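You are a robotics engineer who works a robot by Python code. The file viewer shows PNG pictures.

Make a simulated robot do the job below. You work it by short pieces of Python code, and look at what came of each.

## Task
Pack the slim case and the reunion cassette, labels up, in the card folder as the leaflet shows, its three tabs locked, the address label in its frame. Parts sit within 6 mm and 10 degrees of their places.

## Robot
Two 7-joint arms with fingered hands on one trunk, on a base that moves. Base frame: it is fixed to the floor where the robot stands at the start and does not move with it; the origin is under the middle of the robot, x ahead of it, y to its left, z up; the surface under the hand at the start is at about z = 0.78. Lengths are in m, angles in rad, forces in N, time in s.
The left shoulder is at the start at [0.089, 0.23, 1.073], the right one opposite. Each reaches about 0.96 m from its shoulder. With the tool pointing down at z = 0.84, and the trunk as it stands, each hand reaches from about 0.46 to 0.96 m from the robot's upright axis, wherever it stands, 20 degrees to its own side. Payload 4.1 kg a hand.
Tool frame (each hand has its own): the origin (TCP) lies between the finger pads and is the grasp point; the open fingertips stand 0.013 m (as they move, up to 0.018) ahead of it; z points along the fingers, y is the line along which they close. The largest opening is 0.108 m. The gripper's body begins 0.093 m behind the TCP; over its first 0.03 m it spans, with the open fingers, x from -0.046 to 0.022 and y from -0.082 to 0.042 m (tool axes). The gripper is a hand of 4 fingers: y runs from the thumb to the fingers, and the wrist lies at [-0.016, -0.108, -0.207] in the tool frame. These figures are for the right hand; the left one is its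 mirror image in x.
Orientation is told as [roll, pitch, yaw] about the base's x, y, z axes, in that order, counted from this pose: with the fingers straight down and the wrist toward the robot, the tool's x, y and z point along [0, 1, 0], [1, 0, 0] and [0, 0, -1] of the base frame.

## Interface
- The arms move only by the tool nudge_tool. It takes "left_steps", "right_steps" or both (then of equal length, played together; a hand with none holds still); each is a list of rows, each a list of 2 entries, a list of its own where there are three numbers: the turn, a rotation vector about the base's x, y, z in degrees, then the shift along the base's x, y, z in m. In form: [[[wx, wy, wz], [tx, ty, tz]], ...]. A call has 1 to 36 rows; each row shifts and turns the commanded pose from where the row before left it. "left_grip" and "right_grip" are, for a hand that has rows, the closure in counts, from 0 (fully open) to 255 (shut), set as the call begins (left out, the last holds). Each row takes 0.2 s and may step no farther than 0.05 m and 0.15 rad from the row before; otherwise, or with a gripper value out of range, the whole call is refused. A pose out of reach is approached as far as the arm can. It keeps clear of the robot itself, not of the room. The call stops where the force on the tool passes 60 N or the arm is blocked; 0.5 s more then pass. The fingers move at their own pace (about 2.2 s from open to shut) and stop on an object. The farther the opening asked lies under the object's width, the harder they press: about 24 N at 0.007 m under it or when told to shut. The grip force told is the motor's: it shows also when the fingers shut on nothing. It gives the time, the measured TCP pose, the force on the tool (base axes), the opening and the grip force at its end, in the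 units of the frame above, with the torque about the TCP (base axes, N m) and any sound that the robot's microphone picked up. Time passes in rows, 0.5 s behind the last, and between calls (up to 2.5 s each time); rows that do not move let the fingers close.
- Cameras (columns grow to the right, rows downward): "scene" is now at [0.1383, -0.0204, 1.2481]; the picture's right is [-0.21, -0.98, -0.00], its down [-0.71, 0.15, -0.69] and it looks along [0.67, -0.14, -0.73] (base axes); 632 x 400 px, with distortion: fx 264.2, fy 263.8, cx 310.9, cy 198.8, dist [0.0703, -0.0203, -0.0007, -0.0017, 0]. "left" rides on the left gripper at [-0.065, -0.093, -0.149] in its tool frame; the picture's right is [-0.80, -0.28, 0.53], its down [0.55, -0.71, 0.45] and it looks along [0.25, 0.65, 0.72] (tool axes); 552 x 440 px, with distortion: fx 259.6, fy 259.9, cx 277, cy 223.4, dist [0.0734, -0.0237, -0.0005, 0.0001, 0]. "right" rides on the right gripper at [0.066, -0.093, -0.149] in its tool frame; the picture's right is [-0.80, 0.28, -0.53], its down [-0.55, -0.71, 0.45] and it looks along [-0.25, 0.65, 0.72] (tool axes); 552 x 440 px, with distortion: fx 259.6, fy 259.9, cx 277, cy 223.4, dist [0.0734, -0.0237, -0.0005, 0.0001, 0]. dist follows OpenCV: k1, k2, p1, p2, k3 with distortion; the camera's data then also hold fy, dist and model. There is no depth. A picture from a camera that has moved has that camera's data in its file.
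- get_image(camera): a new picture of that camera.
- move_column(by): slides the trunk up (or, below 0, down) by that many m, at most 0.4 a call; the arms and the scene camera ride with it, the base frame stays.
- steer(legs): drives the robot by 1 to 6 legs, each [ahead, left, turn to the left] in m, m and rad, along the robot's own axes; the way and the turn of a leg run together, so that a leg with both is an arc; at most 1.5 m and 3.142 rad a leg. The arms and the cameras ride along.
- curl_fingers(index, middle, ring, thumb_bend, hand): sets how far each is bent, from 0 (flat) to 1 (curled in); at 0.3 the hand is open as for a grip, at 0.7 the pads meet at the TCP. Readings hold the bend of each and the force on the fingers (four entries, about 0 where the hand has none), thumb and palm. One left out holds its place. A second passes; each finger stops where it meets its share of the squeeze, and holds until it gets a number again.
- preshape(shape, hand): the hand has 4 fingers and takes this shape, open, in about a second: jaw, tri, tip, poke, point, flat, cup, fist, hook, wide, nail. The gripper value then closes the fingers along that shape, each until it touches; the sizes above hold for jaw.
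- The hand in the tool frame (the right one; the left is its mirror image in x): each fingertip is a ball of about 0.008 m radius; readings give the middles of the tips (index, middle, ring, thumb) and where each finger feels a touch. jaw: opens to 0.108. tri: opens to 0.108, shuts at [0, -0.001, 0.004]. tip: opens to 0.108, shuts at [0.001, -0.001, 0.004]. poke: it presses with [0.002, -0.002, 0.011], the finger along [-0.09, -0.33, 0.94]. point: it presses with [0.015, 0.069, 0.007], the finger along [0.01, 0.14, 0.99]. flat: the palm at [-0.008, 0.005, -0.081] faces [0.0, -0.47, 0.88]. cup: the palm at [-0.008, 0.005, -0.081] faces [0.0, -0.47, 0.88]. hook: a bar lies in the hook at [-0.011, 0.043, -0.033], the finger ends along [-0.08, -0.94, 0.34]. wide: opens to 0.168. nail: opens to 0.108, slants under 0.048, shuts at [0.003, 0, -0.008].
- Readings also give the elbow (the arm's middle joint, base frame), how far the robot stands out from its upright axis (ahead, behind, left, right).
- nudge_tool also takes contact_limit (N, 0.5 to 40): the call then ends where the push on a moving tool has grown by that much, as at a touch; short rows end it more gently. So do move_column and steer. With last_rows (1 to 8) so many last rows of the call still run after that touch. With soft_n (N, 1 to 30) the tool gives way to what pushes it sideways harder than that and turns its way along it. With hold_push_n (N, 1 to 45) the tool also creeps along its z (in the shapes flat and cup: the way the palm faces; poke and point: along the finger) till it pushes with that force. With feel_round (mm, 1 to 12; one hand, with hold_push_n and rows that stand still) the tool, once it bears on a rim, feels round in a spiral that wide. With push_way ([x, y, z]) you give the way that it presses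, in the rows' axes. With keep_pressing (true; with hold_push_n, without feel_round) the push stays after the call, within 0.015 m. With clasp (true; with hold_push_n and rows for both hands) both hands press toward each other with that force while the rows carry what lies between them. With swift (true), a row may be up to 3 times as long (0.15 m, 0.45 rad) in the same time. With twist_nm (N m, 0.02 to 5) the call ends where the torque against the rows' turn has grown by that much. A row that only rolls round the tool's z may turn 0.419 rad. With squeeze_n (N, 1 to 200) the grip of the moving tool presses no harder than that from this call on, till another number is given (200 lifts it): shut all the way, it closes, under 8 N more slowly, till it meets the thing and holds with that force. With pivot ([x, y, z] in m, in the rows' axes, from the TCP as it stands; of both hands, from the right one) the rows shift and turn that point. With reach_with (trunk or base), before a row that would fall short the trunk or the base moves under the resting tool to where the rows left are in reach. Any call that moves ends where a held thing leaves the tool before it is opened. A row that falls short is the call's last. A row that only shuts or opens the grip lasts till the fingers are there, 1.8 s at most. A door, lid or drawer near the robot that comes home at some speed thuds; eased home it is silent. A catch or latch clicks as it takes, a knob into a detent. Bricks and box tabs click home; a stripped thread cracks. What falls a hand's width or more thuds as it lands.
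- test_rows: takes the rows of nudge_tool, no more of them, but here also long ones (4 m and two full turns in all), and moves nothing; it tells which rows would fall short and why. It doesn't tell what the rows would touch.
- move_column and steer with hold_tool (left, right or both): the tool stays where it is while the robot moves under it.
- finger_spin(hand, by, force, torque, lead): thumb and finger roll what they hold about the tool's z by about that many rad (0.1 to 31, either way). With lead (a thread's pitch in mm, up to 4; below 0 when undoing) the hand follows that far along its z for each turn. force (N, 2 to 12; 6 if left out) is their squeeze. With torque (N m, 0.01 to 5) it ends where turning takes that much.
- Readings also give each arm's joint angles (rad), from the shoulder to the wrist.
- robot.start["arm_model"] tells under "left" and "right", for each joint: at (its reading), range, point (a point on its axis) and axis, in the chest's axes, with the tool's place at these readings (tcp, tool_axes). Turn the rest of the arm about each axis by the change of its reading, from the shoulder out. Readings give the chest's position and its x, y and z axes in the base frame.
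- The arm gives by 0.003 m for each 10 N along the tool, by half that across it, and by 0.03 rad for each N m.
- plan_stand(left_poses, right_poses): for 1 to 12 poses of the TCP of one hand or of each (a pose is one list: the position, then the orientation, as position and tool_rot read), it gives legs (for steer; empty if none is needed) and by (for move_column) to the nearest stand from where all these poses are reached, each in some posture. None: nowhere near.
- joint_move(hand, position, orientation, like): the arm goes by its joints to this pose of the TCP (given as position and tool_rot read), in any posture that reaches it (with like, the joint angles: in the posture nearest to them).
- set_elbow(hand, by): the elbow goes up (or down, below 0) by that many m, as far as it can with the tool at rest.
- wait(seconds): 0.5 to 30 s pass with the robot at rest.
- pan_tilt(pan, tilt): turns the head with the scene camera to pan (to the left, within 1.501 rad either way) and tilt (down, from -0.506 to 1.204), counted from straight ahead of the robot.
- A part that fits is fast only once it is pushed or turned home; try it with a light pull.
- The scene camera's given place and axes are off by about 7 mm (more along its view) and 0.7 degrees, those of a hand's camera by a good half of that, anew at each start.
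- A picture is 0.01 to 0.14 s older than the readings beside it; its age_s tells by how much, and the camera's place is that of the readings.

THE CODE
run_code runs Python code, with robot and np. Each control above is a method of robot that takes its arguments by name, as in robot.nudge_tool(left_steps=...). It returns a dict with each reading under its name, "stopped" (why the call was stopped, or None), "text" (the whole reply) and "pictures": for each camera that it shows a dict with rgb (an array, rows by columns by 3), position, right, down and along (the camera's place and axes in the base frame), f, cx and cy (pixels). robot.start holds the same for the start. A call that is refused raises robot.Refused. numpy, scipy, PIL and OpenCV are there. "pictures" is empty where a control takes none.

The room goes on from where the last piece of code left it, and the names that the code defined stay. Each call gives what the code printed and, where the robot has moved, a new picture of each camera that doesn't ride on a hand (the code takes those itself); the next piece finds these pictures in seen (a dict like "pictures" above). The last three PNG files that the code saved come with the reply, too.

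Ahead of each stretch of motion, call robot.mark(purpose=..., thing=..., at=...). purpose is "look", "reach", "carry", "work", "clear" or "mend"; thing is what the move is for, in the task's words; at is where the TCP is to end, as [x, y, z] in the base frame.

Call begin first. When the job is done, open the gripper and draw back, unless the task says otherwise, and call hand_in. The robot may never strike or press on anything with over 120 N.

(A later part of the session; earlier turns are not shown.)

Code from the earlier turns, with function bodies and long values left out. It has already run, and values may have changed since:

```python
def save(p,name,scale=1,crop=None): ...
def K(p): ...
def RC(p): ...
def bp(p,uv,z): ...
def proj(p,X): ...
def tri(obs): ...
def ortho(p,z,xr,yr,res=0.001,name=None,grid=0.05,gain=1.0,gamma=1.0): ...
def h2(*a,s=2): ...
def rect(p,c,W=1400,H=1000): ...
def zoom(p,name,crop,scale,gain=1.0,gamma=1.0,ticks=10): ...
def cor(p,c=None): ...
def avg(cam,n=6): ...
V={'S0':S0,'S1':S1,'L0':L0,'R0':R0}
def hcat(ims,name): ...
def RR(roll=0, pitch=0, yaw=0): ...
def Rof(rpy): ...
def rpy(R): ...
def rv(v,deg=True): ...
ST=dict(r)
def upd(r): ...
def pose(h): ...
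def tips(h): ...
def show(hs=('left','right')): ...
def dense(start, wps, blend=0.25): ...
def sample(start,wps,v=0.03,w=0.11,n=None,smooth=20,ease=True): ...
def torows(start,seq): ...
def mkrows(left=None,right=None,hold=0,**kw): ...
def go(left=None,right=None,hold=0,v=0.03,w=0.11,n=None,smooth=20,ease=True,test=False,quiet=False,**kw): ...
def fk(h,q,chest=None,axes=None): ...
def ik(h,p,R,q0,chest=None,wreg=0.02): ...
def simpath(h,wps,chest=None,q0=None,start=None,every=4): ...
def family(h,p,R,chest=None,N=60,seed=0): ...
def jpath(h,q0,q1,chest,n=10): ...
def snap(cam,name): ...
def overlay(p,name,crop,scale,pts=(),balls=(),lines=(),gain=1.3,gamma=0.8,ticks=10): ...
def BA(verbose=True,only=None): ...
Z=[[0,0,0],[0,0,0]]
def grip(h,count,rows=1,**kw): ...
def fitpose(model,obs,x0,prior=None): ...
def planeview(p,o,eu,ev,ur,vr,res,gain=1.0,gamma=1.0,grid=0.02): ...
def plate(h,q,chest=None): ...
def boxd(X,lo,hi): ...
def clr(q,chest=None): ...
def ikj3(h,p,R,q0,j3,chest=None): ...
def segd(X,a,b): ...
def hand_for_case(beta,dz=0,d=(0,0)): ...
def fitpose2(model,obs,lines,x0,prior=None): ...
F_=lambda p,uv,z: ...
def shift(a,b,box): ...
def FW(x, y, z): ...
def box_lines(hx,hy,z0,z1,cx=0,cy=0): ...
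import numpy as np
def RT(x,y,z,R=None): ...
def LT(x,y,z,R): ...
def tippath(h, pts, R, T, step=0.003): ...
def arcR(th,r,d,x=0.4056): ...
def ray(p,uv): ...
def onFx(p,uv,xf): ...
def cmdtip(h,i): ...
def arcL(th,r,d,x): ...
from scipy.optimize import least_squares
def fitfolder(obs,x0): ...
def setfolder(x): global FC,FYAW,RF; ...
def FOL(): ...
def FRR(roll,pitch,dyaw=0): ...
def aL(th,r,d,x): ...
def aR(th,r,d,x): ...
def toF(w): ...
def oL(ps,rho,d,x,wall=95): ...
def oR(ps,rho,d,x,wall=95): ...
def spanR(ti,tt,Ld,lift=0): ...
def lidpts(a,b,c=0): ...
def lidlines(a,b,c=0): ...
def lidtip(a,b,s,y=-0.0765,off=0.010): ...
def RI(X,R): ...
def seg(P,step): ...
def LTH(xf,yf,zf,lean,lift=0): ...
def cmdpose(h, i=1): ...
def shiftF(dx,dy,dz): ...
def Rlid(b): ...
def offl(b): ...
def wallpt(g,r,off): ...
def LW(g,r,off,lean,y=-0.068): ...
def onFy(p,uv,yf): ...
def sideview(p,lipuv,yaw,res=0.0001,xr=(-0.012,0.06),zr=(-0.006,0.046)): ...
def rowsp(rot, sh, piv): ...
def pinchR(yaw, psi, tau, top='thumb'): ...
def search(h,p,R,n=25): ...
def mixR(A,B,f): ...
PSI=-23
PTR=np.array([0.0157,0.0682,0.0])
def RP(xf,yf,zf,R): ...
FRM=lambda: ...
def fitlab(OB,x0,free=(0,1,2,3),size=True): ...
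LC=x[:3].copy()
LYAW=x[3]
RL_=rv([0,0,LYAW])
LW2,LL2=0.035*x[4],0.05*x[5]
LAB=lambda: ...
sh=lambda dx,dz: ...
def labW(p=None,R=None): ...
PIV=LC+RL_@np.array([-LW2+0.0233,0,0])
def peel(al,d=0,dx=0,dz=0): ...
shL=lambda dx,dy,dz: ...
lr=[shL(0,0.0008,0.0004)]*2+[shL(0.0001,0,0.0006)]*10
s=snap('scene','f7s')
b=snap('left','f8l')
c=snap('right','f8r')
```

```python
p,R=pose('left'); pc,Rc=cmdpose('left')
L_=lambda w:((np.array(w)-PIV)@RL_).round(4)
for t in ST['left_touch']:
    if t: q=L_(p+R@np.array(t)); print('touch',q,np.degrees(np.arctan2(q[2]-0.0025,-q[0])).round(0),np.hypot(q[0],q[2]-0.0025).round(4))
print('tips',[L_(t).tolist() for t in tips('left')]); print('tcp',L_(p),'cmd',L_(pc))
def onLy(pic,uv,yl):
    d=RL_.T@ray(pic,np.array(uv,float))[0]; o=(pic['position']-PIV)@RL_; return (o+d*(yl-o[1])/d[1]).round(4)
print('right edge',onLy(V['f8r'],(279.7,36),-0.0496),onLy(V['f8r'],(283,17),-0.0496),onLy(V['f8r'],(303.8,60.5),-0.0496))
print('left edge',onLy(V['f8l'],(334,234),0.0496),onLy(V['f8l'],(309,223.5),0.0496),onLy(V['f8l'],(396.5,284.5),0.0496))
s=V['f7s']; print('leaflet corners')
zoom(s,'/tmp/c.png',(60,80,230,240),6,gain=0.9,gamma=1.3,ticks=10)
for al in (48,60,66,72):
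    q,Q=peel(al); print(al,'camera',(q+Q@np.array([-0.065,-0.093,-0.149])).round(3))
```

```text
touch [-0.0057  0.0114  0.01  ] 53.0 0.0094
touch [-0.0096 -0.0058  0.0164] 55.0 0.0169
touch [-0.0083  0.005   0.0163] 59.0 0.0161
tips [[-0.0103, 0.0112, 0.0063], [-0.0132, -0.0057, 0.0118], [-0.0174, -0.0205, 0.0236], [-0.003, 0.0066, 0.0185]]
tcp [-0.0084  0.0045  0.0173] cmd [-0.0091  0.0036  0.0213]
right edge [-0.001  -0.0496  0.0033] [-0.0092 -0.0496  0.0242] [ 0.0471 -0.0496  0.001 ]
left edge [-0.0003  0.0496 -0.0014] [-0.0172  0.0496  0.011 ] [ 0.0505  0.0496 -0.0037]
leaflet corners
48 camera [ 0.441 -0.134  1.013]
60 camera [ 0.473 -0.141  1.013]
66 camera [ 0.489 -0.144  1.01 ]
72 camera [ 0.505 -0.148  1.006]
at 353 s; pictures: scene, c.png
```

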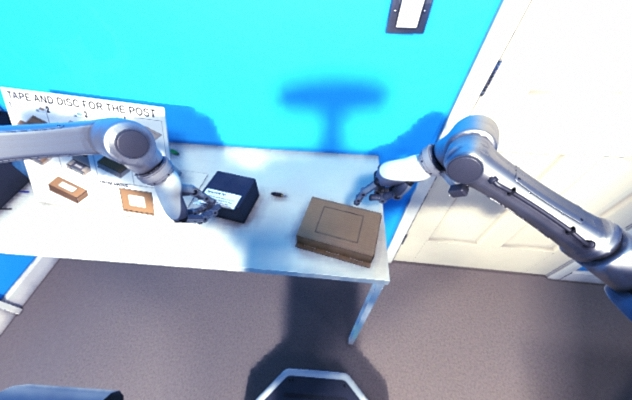

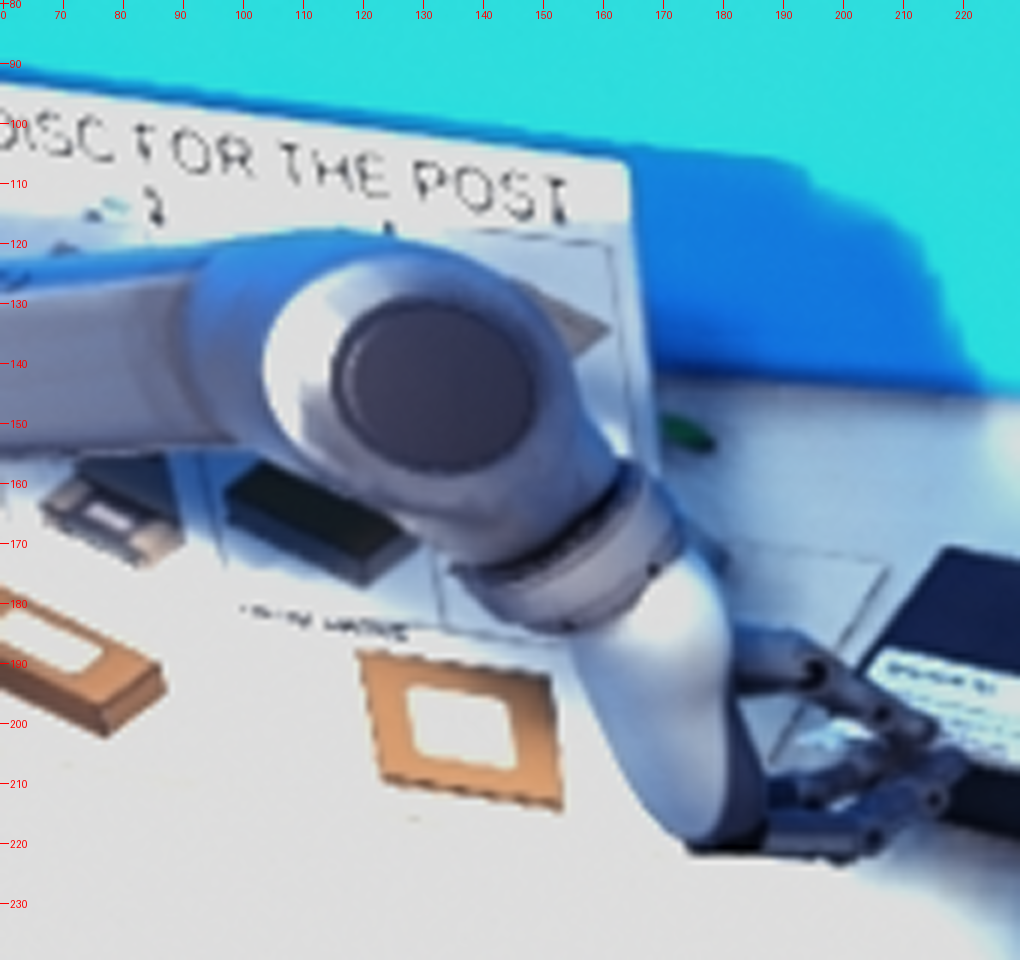

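```python
p,R=pose('left'); cpt=PIV+RL_@np.array([-0.008,0.004,0.0145]); piv=cpt-p
n=8; rot=(RL_@np.array([0,15/n,0])).round(4).tolist()
lr=[[rot,(RL_@np.array([0.0085/n,0.0,dz])).round(6).tolist()] for dz in (0.0003,0.0003,0.0002,0.0002,0.0001,0,0,0)]+[Z]*2
robot.mark(purpose="work",thing="address label (peel it off the dispenser)",at=(p+RL_@np.array([0.009,0,0.001])).round(3).tolist())
upd(robot.nudge_tool(left_steps=lr,pivot=piv.round(4).tolist(),contact_limit=8)); show('left')
p,R=pose('left')
for t in ST['left_touch']:
    if t: q=L_(p+R@np.array(t)); print('touch',q,np.degrees(np.arctan2(q[2]-0.002,-q[0])).round(0),np.hypot(q[0],q[2]-0.002).round(4))
b=snap('left','f9l'); c=snap('right','f9r')
overlay(b,'/tmp/a.png',(200,130,440,380),4,ticks=10,gain=1.2,lines=LAB())
overlay(c,'/tmp/b.png',(240,0,350,130),8,ticks=10,gain=1.1,gamma=1.0,lines=LAB())
```

```text
t 355.0 stopped None base [-0.1064, -0.5288, -0.007] chest [-0.1032, -0.5281, 1.1941]
left pos [0.4289, -0.2508, 0.8763] rpy [ 23.   26.8 167.6] F [-5.8, -0.2, -5.6] M [0.03, 0.07, -0.02] w 0.0004 gf 20.0 jaw
   elbow [0.2076, 0.0188, 1.2044] q [1.14, 1.276, -1.435, 1.649, -1.187, 1.281, 0.056] ff [13.0, 7.8, 0.0, 0.1, 12.2, 0.0]
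   tips [[0.4256, -0.248, 0.8691], [0.4211, -0.258, 0.8736], [0.4162, -0.2735, 0.8835], [0.4349, -0.2519, 0.8754]]
  >> left_mean force: [-5.96, 0.11, -5.76]
  >> left_touch: [[-0.0034, 0.0033, 0.0054], [0.0059, 0.0041, 0.0078], -, [-0.0021, -0.0002, 0.0011]]
  >> right_mean force: [0.13, -0.32, 0.07]
  >> left joints allow a turn about the tool's z of: [2.269, -5.411]
touch [-0.0027  0.0044  0.014 ] 77.0 0.0123
touch [-0.0041 -0.0051  0.0149] 72.0 0.0135
touch [-0.0016  0.0049  0.0196] 85.0 0.0177
at 355 s; pictures: scene, a.png, b.png
```

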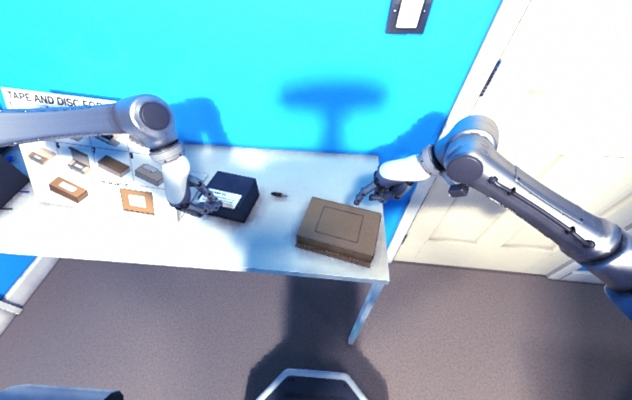

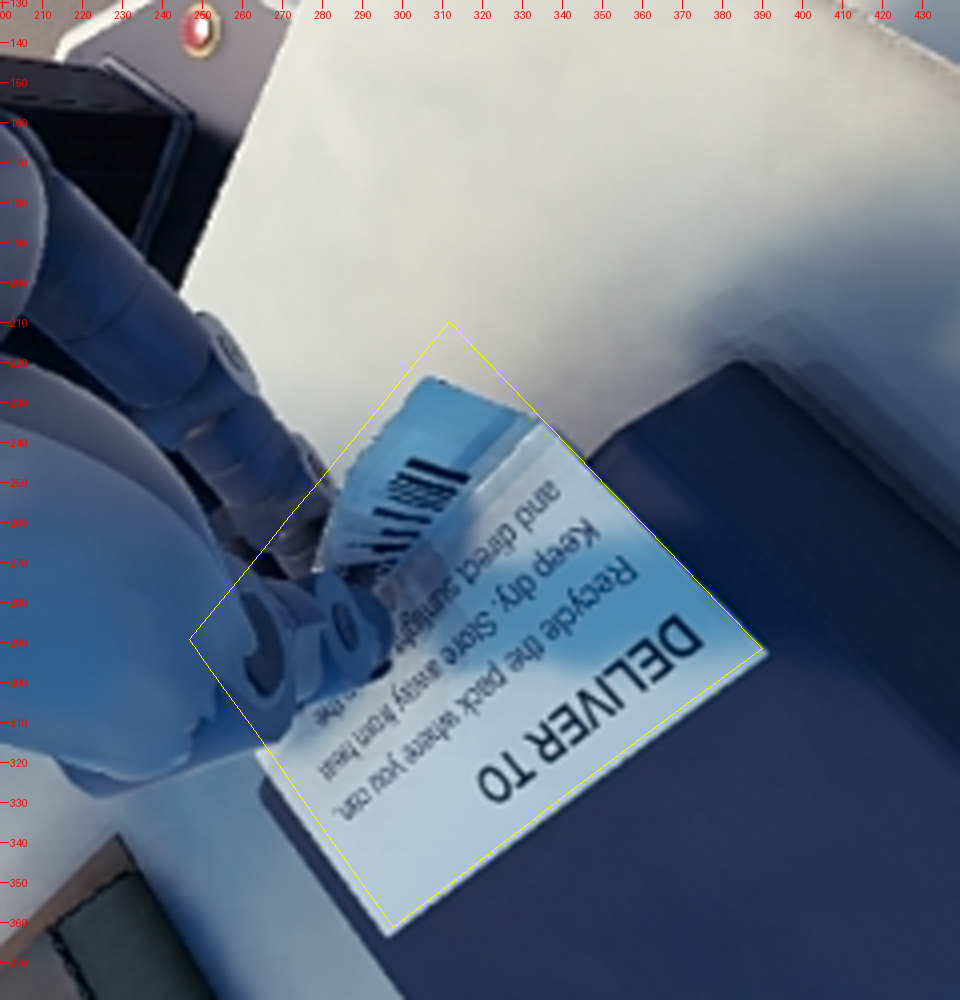

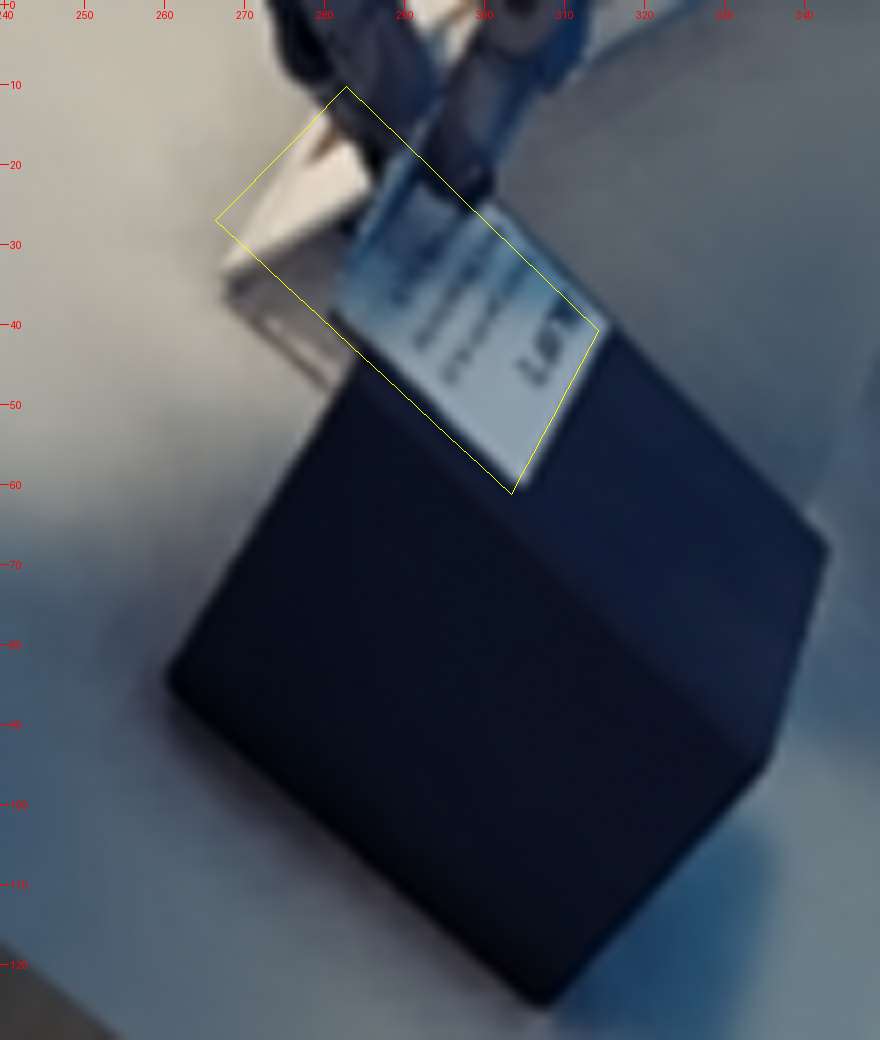

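```python
Rd=RR(0,0,62)
def RD(x,y,z): return (LC+RL_@np.array([x,y,z])-Rd@PTR,Rd)
wr=[(np.array([0.45,-0.50,0.905]),RR(0,0,68)),RD(0.048,-0.04,0.04),RD(0.048,-0.028,0.014)]
go(right=wr,test=True); simpath('right',wr,every=3)
sr=sample(pose('right'),wr); n=len(sr)
p,R=pose('left'); cpt=PIV+RL_@np.array([-0.002,0.004,0.016])
pc,Rc=cmdpose('left'); print('left cmd',L_(pc),'meas',L_(p))
lr=[shL(-0.0022,0,-0.0012)]*3+[Z]*(n-3)
robot.mark(purpose="reach",thing="label dispenser (hold it down while the label is peeled)",at=wr[-1][0].round(3).tolist())
upd(robot.nudge_tool(left_steps=lr,right_steps=torows(pose('right'),sr))); show()
p,R=pose('left')
for t in ST['left_touch']:
    if t: q=L_(p+R@np.array(t)); print('touch',q,np.degrees(np.arctan2(q[2],-q[0])).round(0),np.hypot(q[0],q[2]).round(4))
print('right tip',((tips('right')[0]-LC)@RL_).round(4))
b=snap('left','g0l'); c=snap('right','g0r')
overlay(b,'/tmp/a.png',(200,130,480,440),3.5,ticks=10,gain=1.2,lines=LAB())
overlay(c,'/tmp/b.png',(130,80,400,300),4,ticks=10,gain=1.3,lines=LAB())
```

```text
14 rows: every row is in reach
right fingertips at the last pose, as now bent (base frame): [[0.484, -0.296, 0.868], [0.471, -0.374, 0.929], [0.484, -0.384, 0.935], [0.471, -0.327, 0.897]]
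0 [ 0.437 -0.67   0.882] err 0.000 q [ 0.62  0.83 -0.63  2.12  1.27 -1.28 -0.23] elbow [ 0.191 -1.014  1.003] wrist [ 0.425 -0.777  1.09 ]
3 [ 0.443 -0.596  0.892] err 0.000 q [ 0.71  0.68 -0.71  2.11  1.12 -1.32 -0.04] elbow [ 0.228 -0.962  0.988] wrist [ 0.425 -0.703  1.1  ]
6 [ 0.449 -0.514  0.903] err 0.000 q [ 0.8   0.51 -0.8   2.04  0.97 -1.36  0.13] elbow [ 0.263 -0.894  0.981] wrist [ 0.424 -0.62   1.11 ]
9 [ 0.457 -0.431  0.9  ] err 0.000 q [ 0.87  0.32 -0.88  1.9   0.83 -1.37  0.25] elbow [ 0.285 -0.82   0.978] wrist [ 0.425 -0.536  1.107]
12 [ 0.464 -0.366  0.878] err 0.000 q [ 0.91  0.18 -0.95  1.73  0.72 -1.31  0.31] elbow [ 0.288 -0.761  0.975] wrist [ 0.428 -0.469  1.084]
13 [ 0.465 -0.362  0.869] err 0.000 q [ 0.91  0.17 -0.96  1.71  0.71 -1.29  0.31] elbow [ 0.286 -0.758  0.973] wrist [ 0.429 -0.465  1.076]
left cmd [-0.0005  0.0039  0.0221] meas [-0.0026  0.0034  0.0211]
t 358.5 stopped None base [-0.1064, -0.5288, -0.007] chest [-0.1026, -0.5276, 1.1937]
left pos [0.4245, -0.2504, 0.8719] rpy [ 23.3  26.8 167.8] F [-3.7, -3.4, -4.9] M [-0.07, 0.09, -0.03] w 0.0003 gf 20.2 jaw
   elbow [0.2036, 0.0213, 1.203] q [1.131, 1.283, -1.435, 1.67, -1.194, 1.267, 0.066] ff [13.3, 6.3, 0.0, 0.1, 15.6, 0.0]
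   tips [[0.4239, -0.2438, 0.8632], [0.4177, -0.2594, 0.8706], [0.4119, -0.2731, 0.8792], [0.4304, -0.2508, 0.8718]]
right pos [0.4637, -0.3631, 0.8666] rpy [-0.1  0.1 62.2] F [-0.5, 0.3, -0.8] M [0.02, -0.03, 0.02] w 0.104 gf 0.1 point
   elbow [0.293, -0.7716, 0.9845] q [0.941, 0.202, -1.016, 1.726, 0.731, -1.26, 0.358] ff [0.0, 0.0, 0.0, 0.0, 0.0, 0.0]
   tips [[0.4835, -0.297, 0.8666], [0.4706, -0.3752, 0.9278], [0.4834, -0.3846, 0.9335], [0.4696, -0.3273, 0.8957]]
  >> left_touch: [[-0.0097, 0.0022, 0.0031], [0.0089, 0.0001, 0.0035], -, [-0.0009, 0.0, 0.0028]]
  >> left joints allow a turn about the tool's z of: [2.269, -5.411]
  >> right joints allow a turn about the tool's z of: [1.571, -1.92]
touch [-0.0059  0.0105  0.0098] 59.0 0.0114
touch [-0.0073 -0.0067  0.0169] 67.0 0.0184
touch [-0.0057  0.0025  0.0141] 68.0 0.0152
right tip [ 0.0486 -0.0305  0.0114]
at 358 s; pictures: scene, a.png, b.png
```

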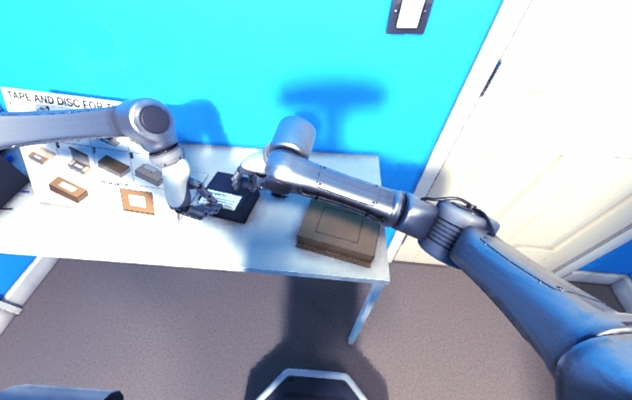

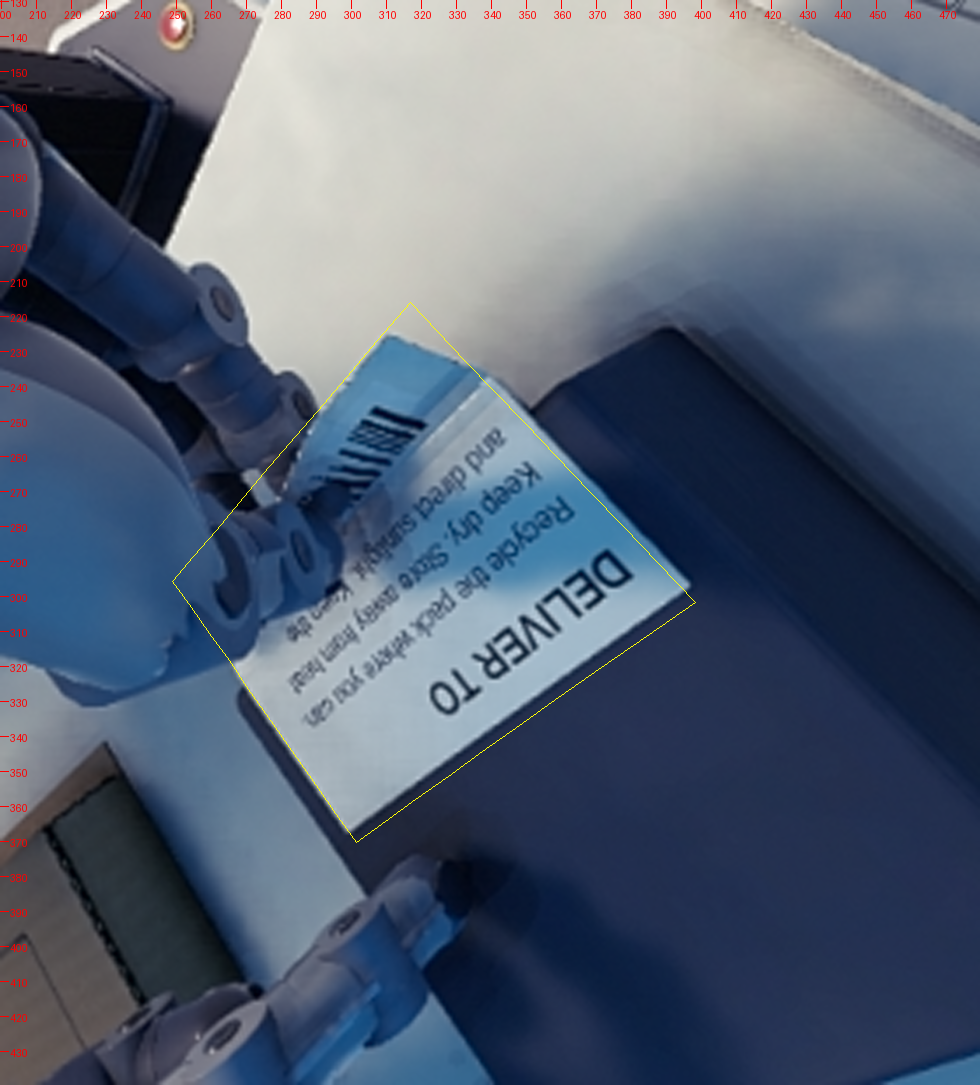

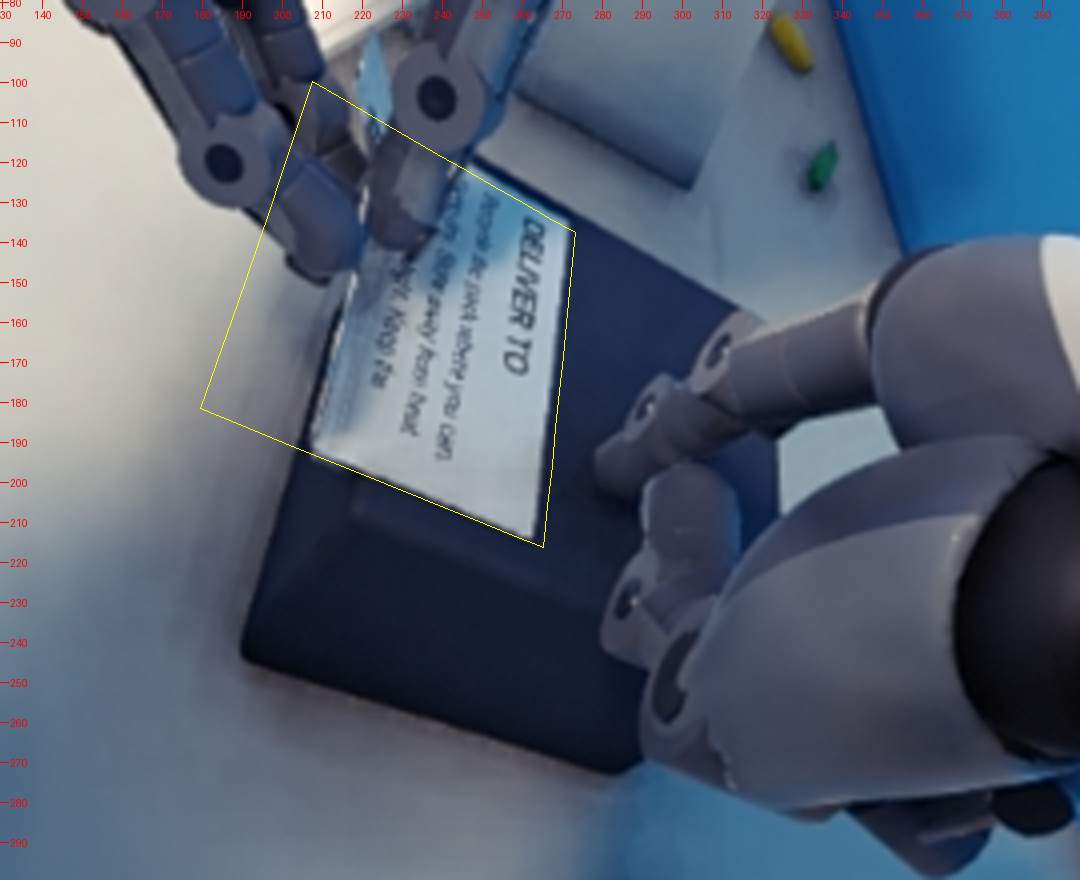

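```python
robot.mark(purpose="work",thing="label dispenser (hold it down)",at=(pose('right')[0]+[0,0,-0.006]).round(3).tolist())
upd(robot.nudge_tool(right_steps=[[[0,0,0],[0,0,-0.002]]]*2+[Z]*4,hold_push_n=20,push_way=[0,0,-1],keep_pressing=True)); show('right')
print('right tip',((tips('right')[0]-LC)@RL_).round(4))
robot.mark(purpose="work",thing="address label (peel it off the dispenser)",at=(pose('left')[0]+[0.001,0,0.012]).round(3).tolist())
lr=[shL(-0.0003,0.0005,0.001)]*2+[shL(0,0,0.0012)]*9
upd(robot.nudge_tool(left_steps=lr,contact_limit=14,squeeze_n=200)); show()
p,R=pose('left')
for t in ST['left_touch'] if 'left_touch' in ST else []:
    if t: q=L_(p+R@np.array(t)); print('touch',q,np.degrees(np.arctan2(q[2],-q[0])).round(0),np.hypot(q[0],q[2]).round(4))
b=snap('left','g1l'); c=snap('right','g1r')
overlay(b,'/tmp/a.png',(200,130,480,440),3.5,ticks=10,gain=1.2,lines=LAB())
overlay(c,'/tmp/b.png',(130,60,400,300),4,ticks=10,gain=1.3,lines=LAB())
```

```text
t 360.2 stopped None base [-0.1064, -0.5288, -0.007] chest [-0.1044, -0.5282, 1.1954]
right pos [0.4658, -0.3631, 0.857] rpy [ 0.3 -2.6 62.2] F [-3.0, -8.3, 20.4] M [1.4, -0.35, 0.03] w 0.104 gf 0.0 point
   elbow [0.2862, -0.7771, 0.974] q [0.901, 0.208, -1.018, 1.723, 0.7, -1.194, 0.339] ff [19.8, 0.0, 0.0, 0.1, 0.0, 0.0]
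   tips [[0.4844, -0.2962, 0.8606], [0.4717, -0.378, 0.9177], [0.4844, -0.3877, 0.9232], [0.4713, -0.3287, 0.8878]]
  >> left_mean force: [-0.6, -0.96, -5.73]
  >> left_touch: [[-0.0102, 0.0022, 0.0036], [0.0089, 0.0009, 0.0041], -, [-0.0012, 0.0014, 0.0022]]
  >> right_mean force: [-1.97, -7.12, 17.18]
  >> right_still pressing with: 20
  >> right_touch: [[0.0168, 0.0722, 0.0046], -, -, -]
  >> right joints allow a turn about the tool's z of: [1.396, -1.745]
right tip [ 0.0493 -0.0295  0.0054]
t 362.3 stopped stopped in row 8 (left hand): the force on the tool changed by as much as was asked; the commanded pose now lies on the row's line, as far along as the tool got base [-0.1065, -0.5288, -0.007] chest [-0.1046, -0.5302, 1.1945]
left pos [0.4228, -0.2493, 0.8755] rpy [ 23.   27.  167.7] F [-2.8, 0.2, -1.9] M [-0.03, 0.05, 0.0] w 0.0003 gf 24.1 jaw
   elbow [0.2019, 0.0231, 1.2017] q [1.131, 1.286, -1.431, 1.665, -1.192, 1.272, 0.059] ff [16.2, 8.2, 0.0, 0.0, 19.8, 0.0]
   tips [[0.4203, -0.2406, 0.8648], [0.4135, -0.2582, 0.8723], [0.4102, -0.2721, 0.8827], [0.4272, -0.2486, 0.8746]]
right pos [0.4642, -0.3628, 0.8562] rpy [ 0.3 -2.5 62.1] F [-0.6, -5.5, 15.2] M [1.09, -0.34, 0.02] w 0.0 gf 0.2 point
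   elbow [0.2852, -0.7761, 0.9694] q [0.902, 0.206, -1.021, 1.717, 0.7, -1.197, 0.339] ff [18.6, 0.0, 0.0, 0.1, 0.0, 0.1]
   tips [[0.4846, -0.2922, 0.8601], [0.4701, -0.3775, 0.917], [0.4828, -0.3872, 0.9225], [0.4697, -0.3283, 0.8869]]
  >> left_touch: [[-0.0095, 0.0033, 0.0048], [0.01, 0.0029, 0.0043], -, [-0.0015, 0.0022, 0.0017]]
  >> right_still pressing with: 20
  >> right_touch: [[0.0171, 0.0733, 0.0043], -, -, -]
  >> left joints allow a turn about the tool's z of: [2.269, -5.411]
  >> stopped in row 8 (left hand): the force on the tool changed by as much as was asked; the commanded pose now lies on the row's line, as far along as the tool got
touch [-0.0081  0.0104  0.0116] 55.0 0.0141
touch [-0.0115 -0.0073  0.019 ] 59.0 0.0222
touch [-0.0099  0.0043  0.0174] 60.0 0.02
at 362 s; pictures: scene, a.png, b.png
```

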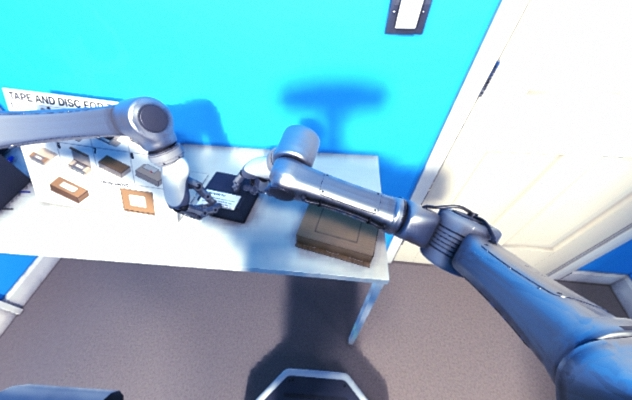

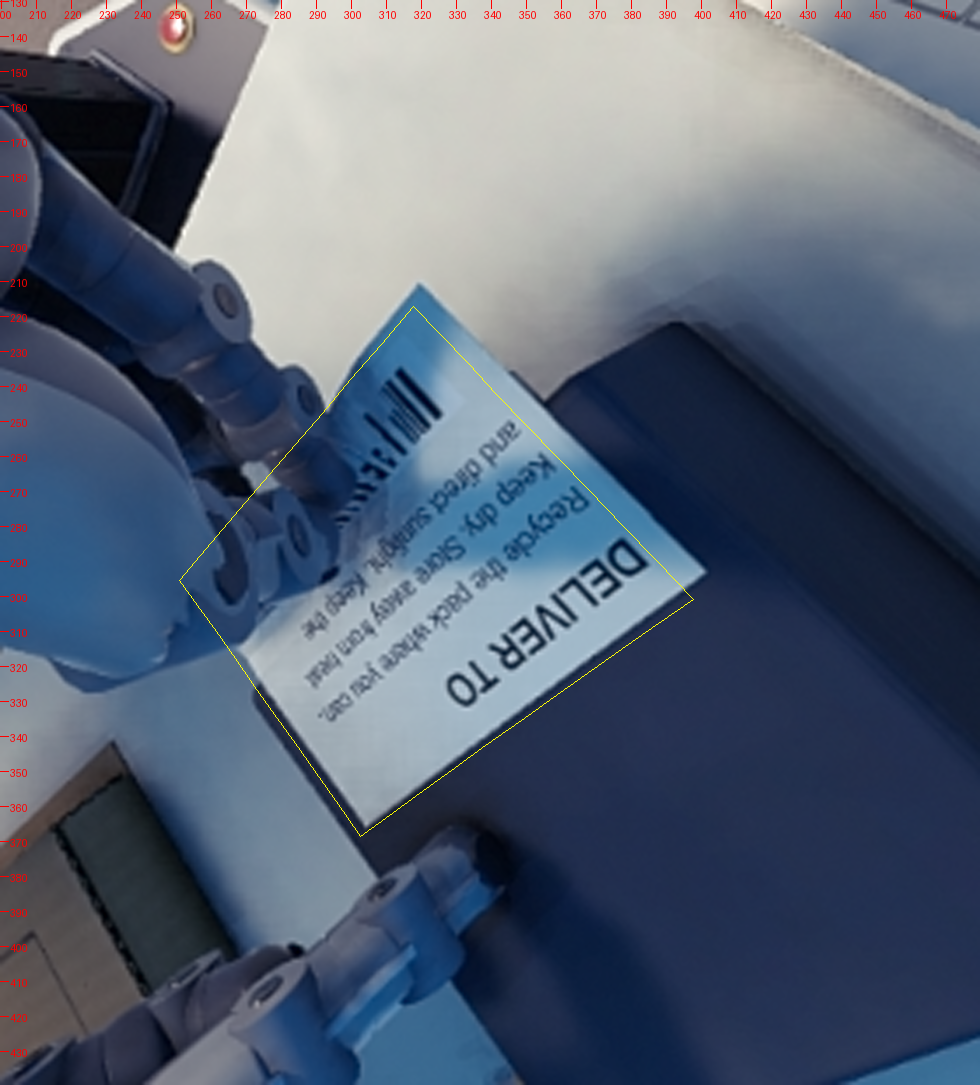

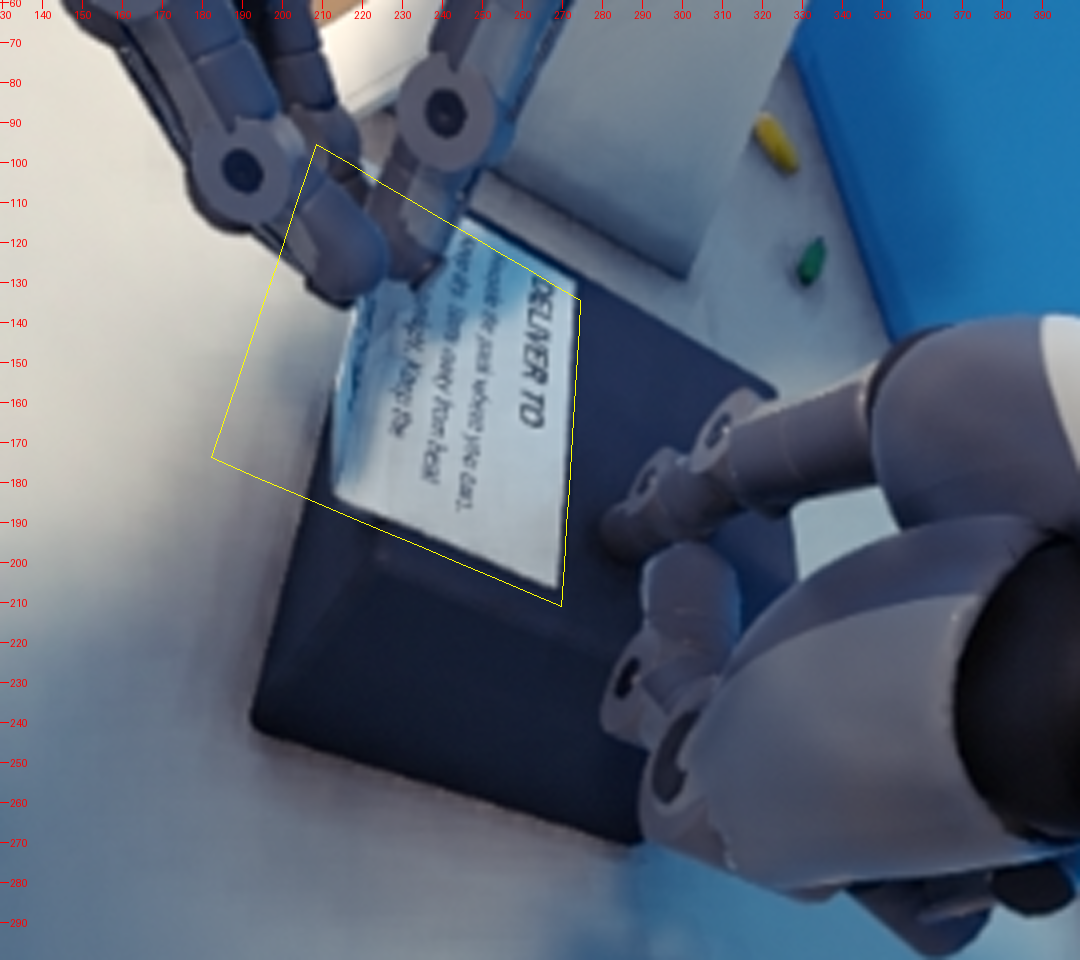

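```python
OB=[('g1l',(401.3,292.7),(0.035,0.05)),('g1l',(304.3,365.3),(0.035,-0.05)),('g1r',(268.5,206.3),(0.035,-0.05)),('g1r',(273.5,130.5),(0.035,0.05)),('g1r',(213,183),(-0.0117,-0.05))]
x=fitlab(OB,np.r_[LC,LYAW,1.003,0.992])
def res(v):
    R=rv([0,0,v[2]]); return np.concatenate([proj(V[k],np.r_[v[:2],LC[2]]+R@np.array([f[0],f[1]*0.992,0]))[0]-np.array(u) for k,u,f in OB])
o=least_squares(res,np.r_[LC[:2],LYAW]); print(o.x,o.fun.round(1),((np.r_[o.x[:2],LC[2]]-LC)@RL_).round(4))
zoom(V['g1l'],'/tmp/a.png',(265,200,375,310),10,gain=1.2,gamma=1.1,ticks=10)
zoom(V['g1r'],'/tmp/b.png',(185,85,285,215),8,gain=1.3,gamma=0.9,ticks=10)
```

```text
[  0.4409  -0.2524   0.8554 -11.5048   1.0201   1.0047] rms 0.24
[  0.44151887  -0.25240761 -11.61881462] [-0.7  0.6  0.4 -1.1  0.1 -0.2 -0.4  0.3  1.1 -0.3] [-0.0018  0.0044  0.    ]
at 362 s; pictures: a.png, b.png
```

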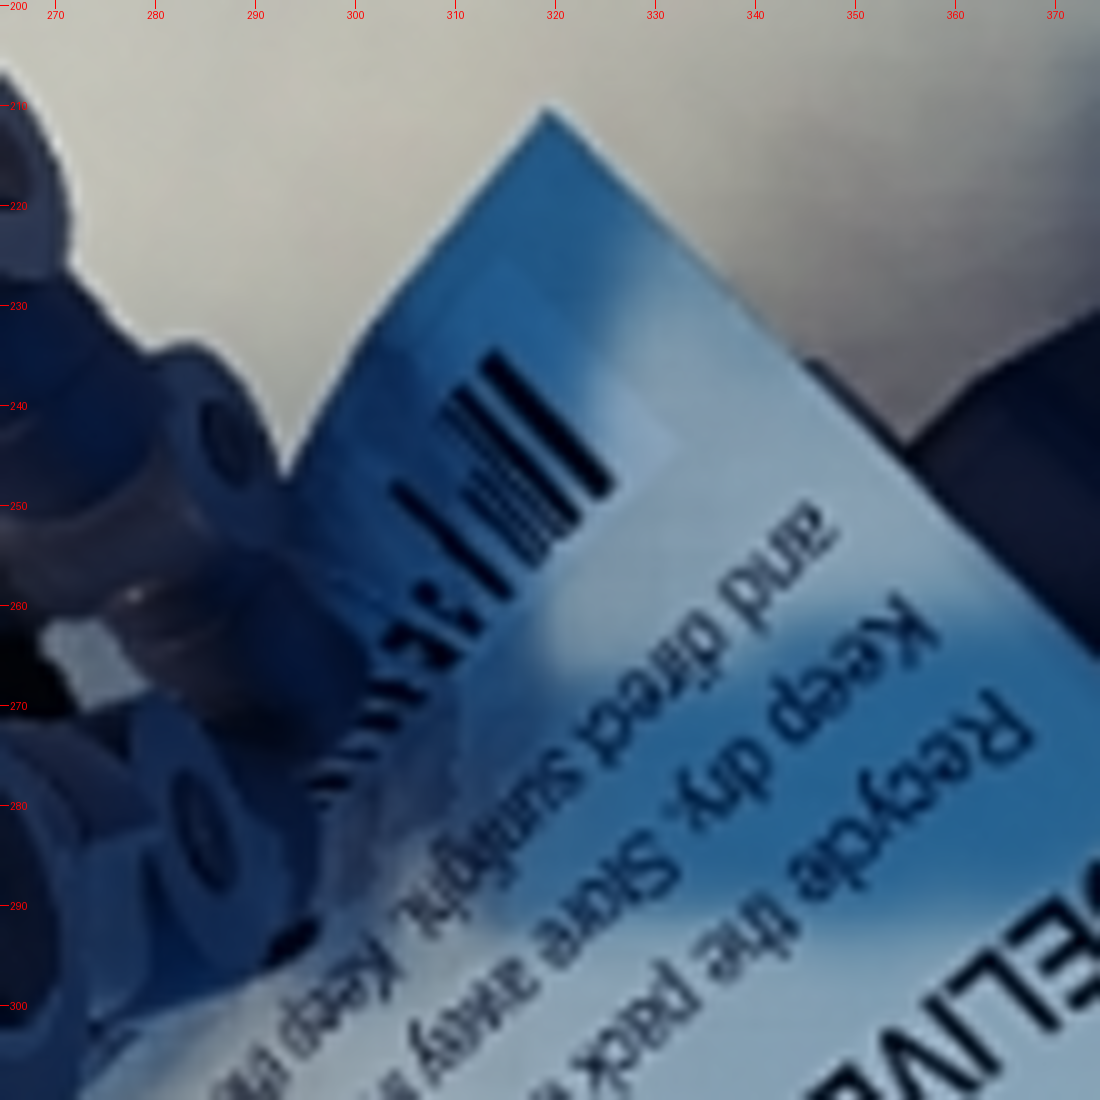

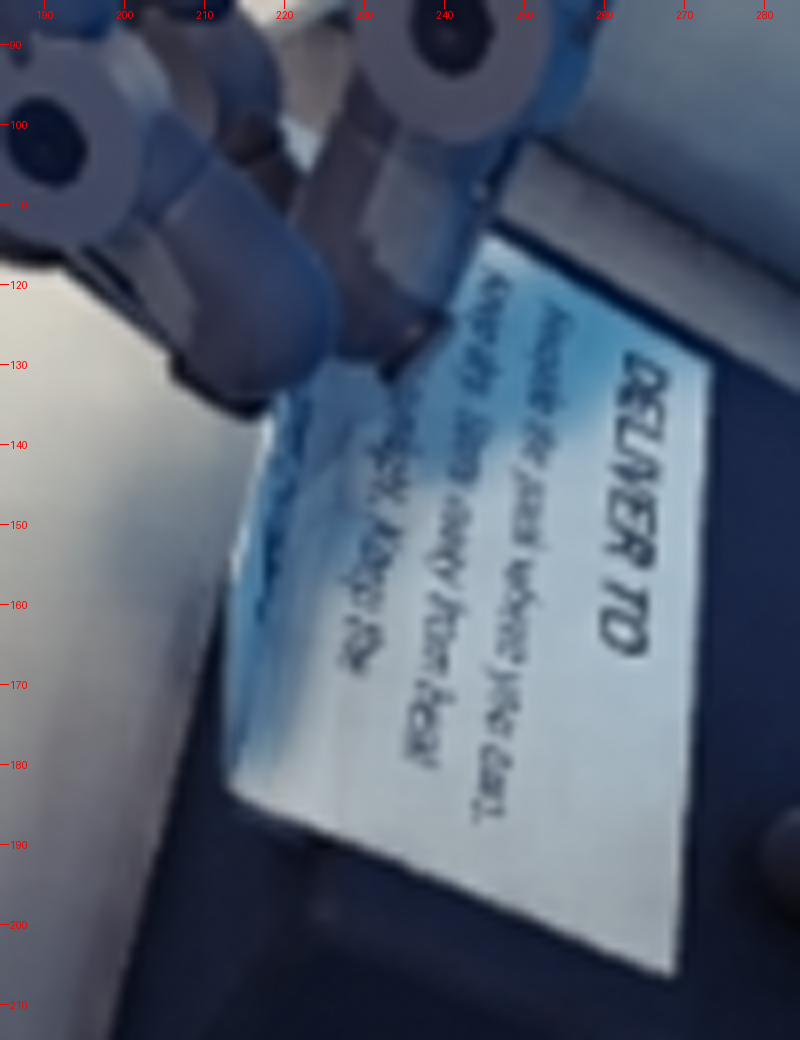

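```python
LC=np.array([0.4413,-0.2524,0.8552]); LYAW=-11.6; RL_=rv([0,0,LYAW]); PIV=LC+RL_@np.array([-LW2+0.0233,0,0])
pg=LC+RL_@np.array([-0.0272,-0.002,0.0015]); Rg=pinchR(LYAW,PSI,0)
p,R=pose('left'); print('now',L_(p),'nominal at 63',L_(peel(63)[0]))
e0=p-peel(63)[0]
als=[63,62,58,52,45,38,31,24,17,10,4,1,0]
seq=[(peel(a)[0]+e0*w,peel(a)[1]) for a,w in zip(als,[1,0.95,0.8,0.6,0.45,0.3,0.2,0.1,0.05,0,0,0,0])]
lr=torows((p,R),seq); print(robot.test_rows(left_steps=lr)['text'])
robot.mark(purpose="mend",thing="address label (lay its strip flat and pinch it deeper)",at=pg.round(3).tolist())
upd(robot.nudge_tool(left_steps=lr,left_grip=232)); show()
print('tips in label frame',((tips('left')-LC)@RL_).round(4).tolist())
b=snap('left','g2l'); c=snap('right','g2r')
overlay(b,'/tmp/a.png',(200,170,420,380),4.5,ticks=10,gain=1.2,lines=LAB())
overlay(c,'/tmp/b.png',(130,60,330,260),5,ticks=10,gain=1.3,lines=LAB())
```

```text
now [-0.0069 -0.0007  0.0203] nominal at 63 [-0.0057 -0.002   0.0144]
every row is in reach
left fingertips at the last pose, as now bent (base frame): [[0.425, -0.242, 0.848], [0.413, -0.258, 0.848], [0.401, -0.27, 0.853], [0.418, -0.247, 0.859]]
t 366.1 stopped None base [-0.1064, -0.5287, -0.007] chest [-0.1066, -0.5268, 1.1941]
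left pos [0.4164, -0.2467, 0.8564] rpy [  86.5   89.8 -128.1] F [0.1, 0.3, -0.3] M [0.02, -0.01, 0.02] w 0.0091 gf 0.1 jaw
   elbow [0.0594, 0.0804, 1.1429] q [0.368, 1.447, -0.908, 2.124, -2.592, 0.307, 0.733] ff [0.1, 0.0, 0.0, 0.1, 0.1, 0.1]
   tips [[0.4259, -0.2425, 0.8439], [0.4142, -0.2577, 0.8445], [0.4019, -0.2697, 0.8424], [0.4189, -0.2486, 0.8705]]
right pos [0.4651, -0.3597, 0.8558] rpy [ 0.5 -3.5 62.2] F [1.2, 2.4, 23.1] M [1.69, -0.41, -0.03] w 0.1036 gf 0.0 point
   elbow [0.2823, -0.7725, 0.9711] q [0.897, 0.204, -1.018, 1.714, 0.695, -1.176, 0.335] ff [19.9, 0.0, 0.0, 0.1, 0.0, 0.0]
   tips [[0.4831, -0.2935, 0.8597], [0.4707, -0.3755, 0.9163], [0.4834, -0.3852, 0.9217], [0.4704, -0.3257, 0.8871]]
  >> right_still pressing with: 20
  >> right_touch: [[0.0175, 0.0712, 0.0057], -, -, -]
  >> left joints allow a turn about the tool's z of: [0.524, -0.175]
tips in label frame [[-0.0171, 0.0066, -0.0113], [-0.0255, -0.0107, -0.0107], [-0.0351, -0.0248, -0.0128], [-0.0227, -0.0008, 0.0153]]
at 366 s; pictures: scene, a.png, b.png
```

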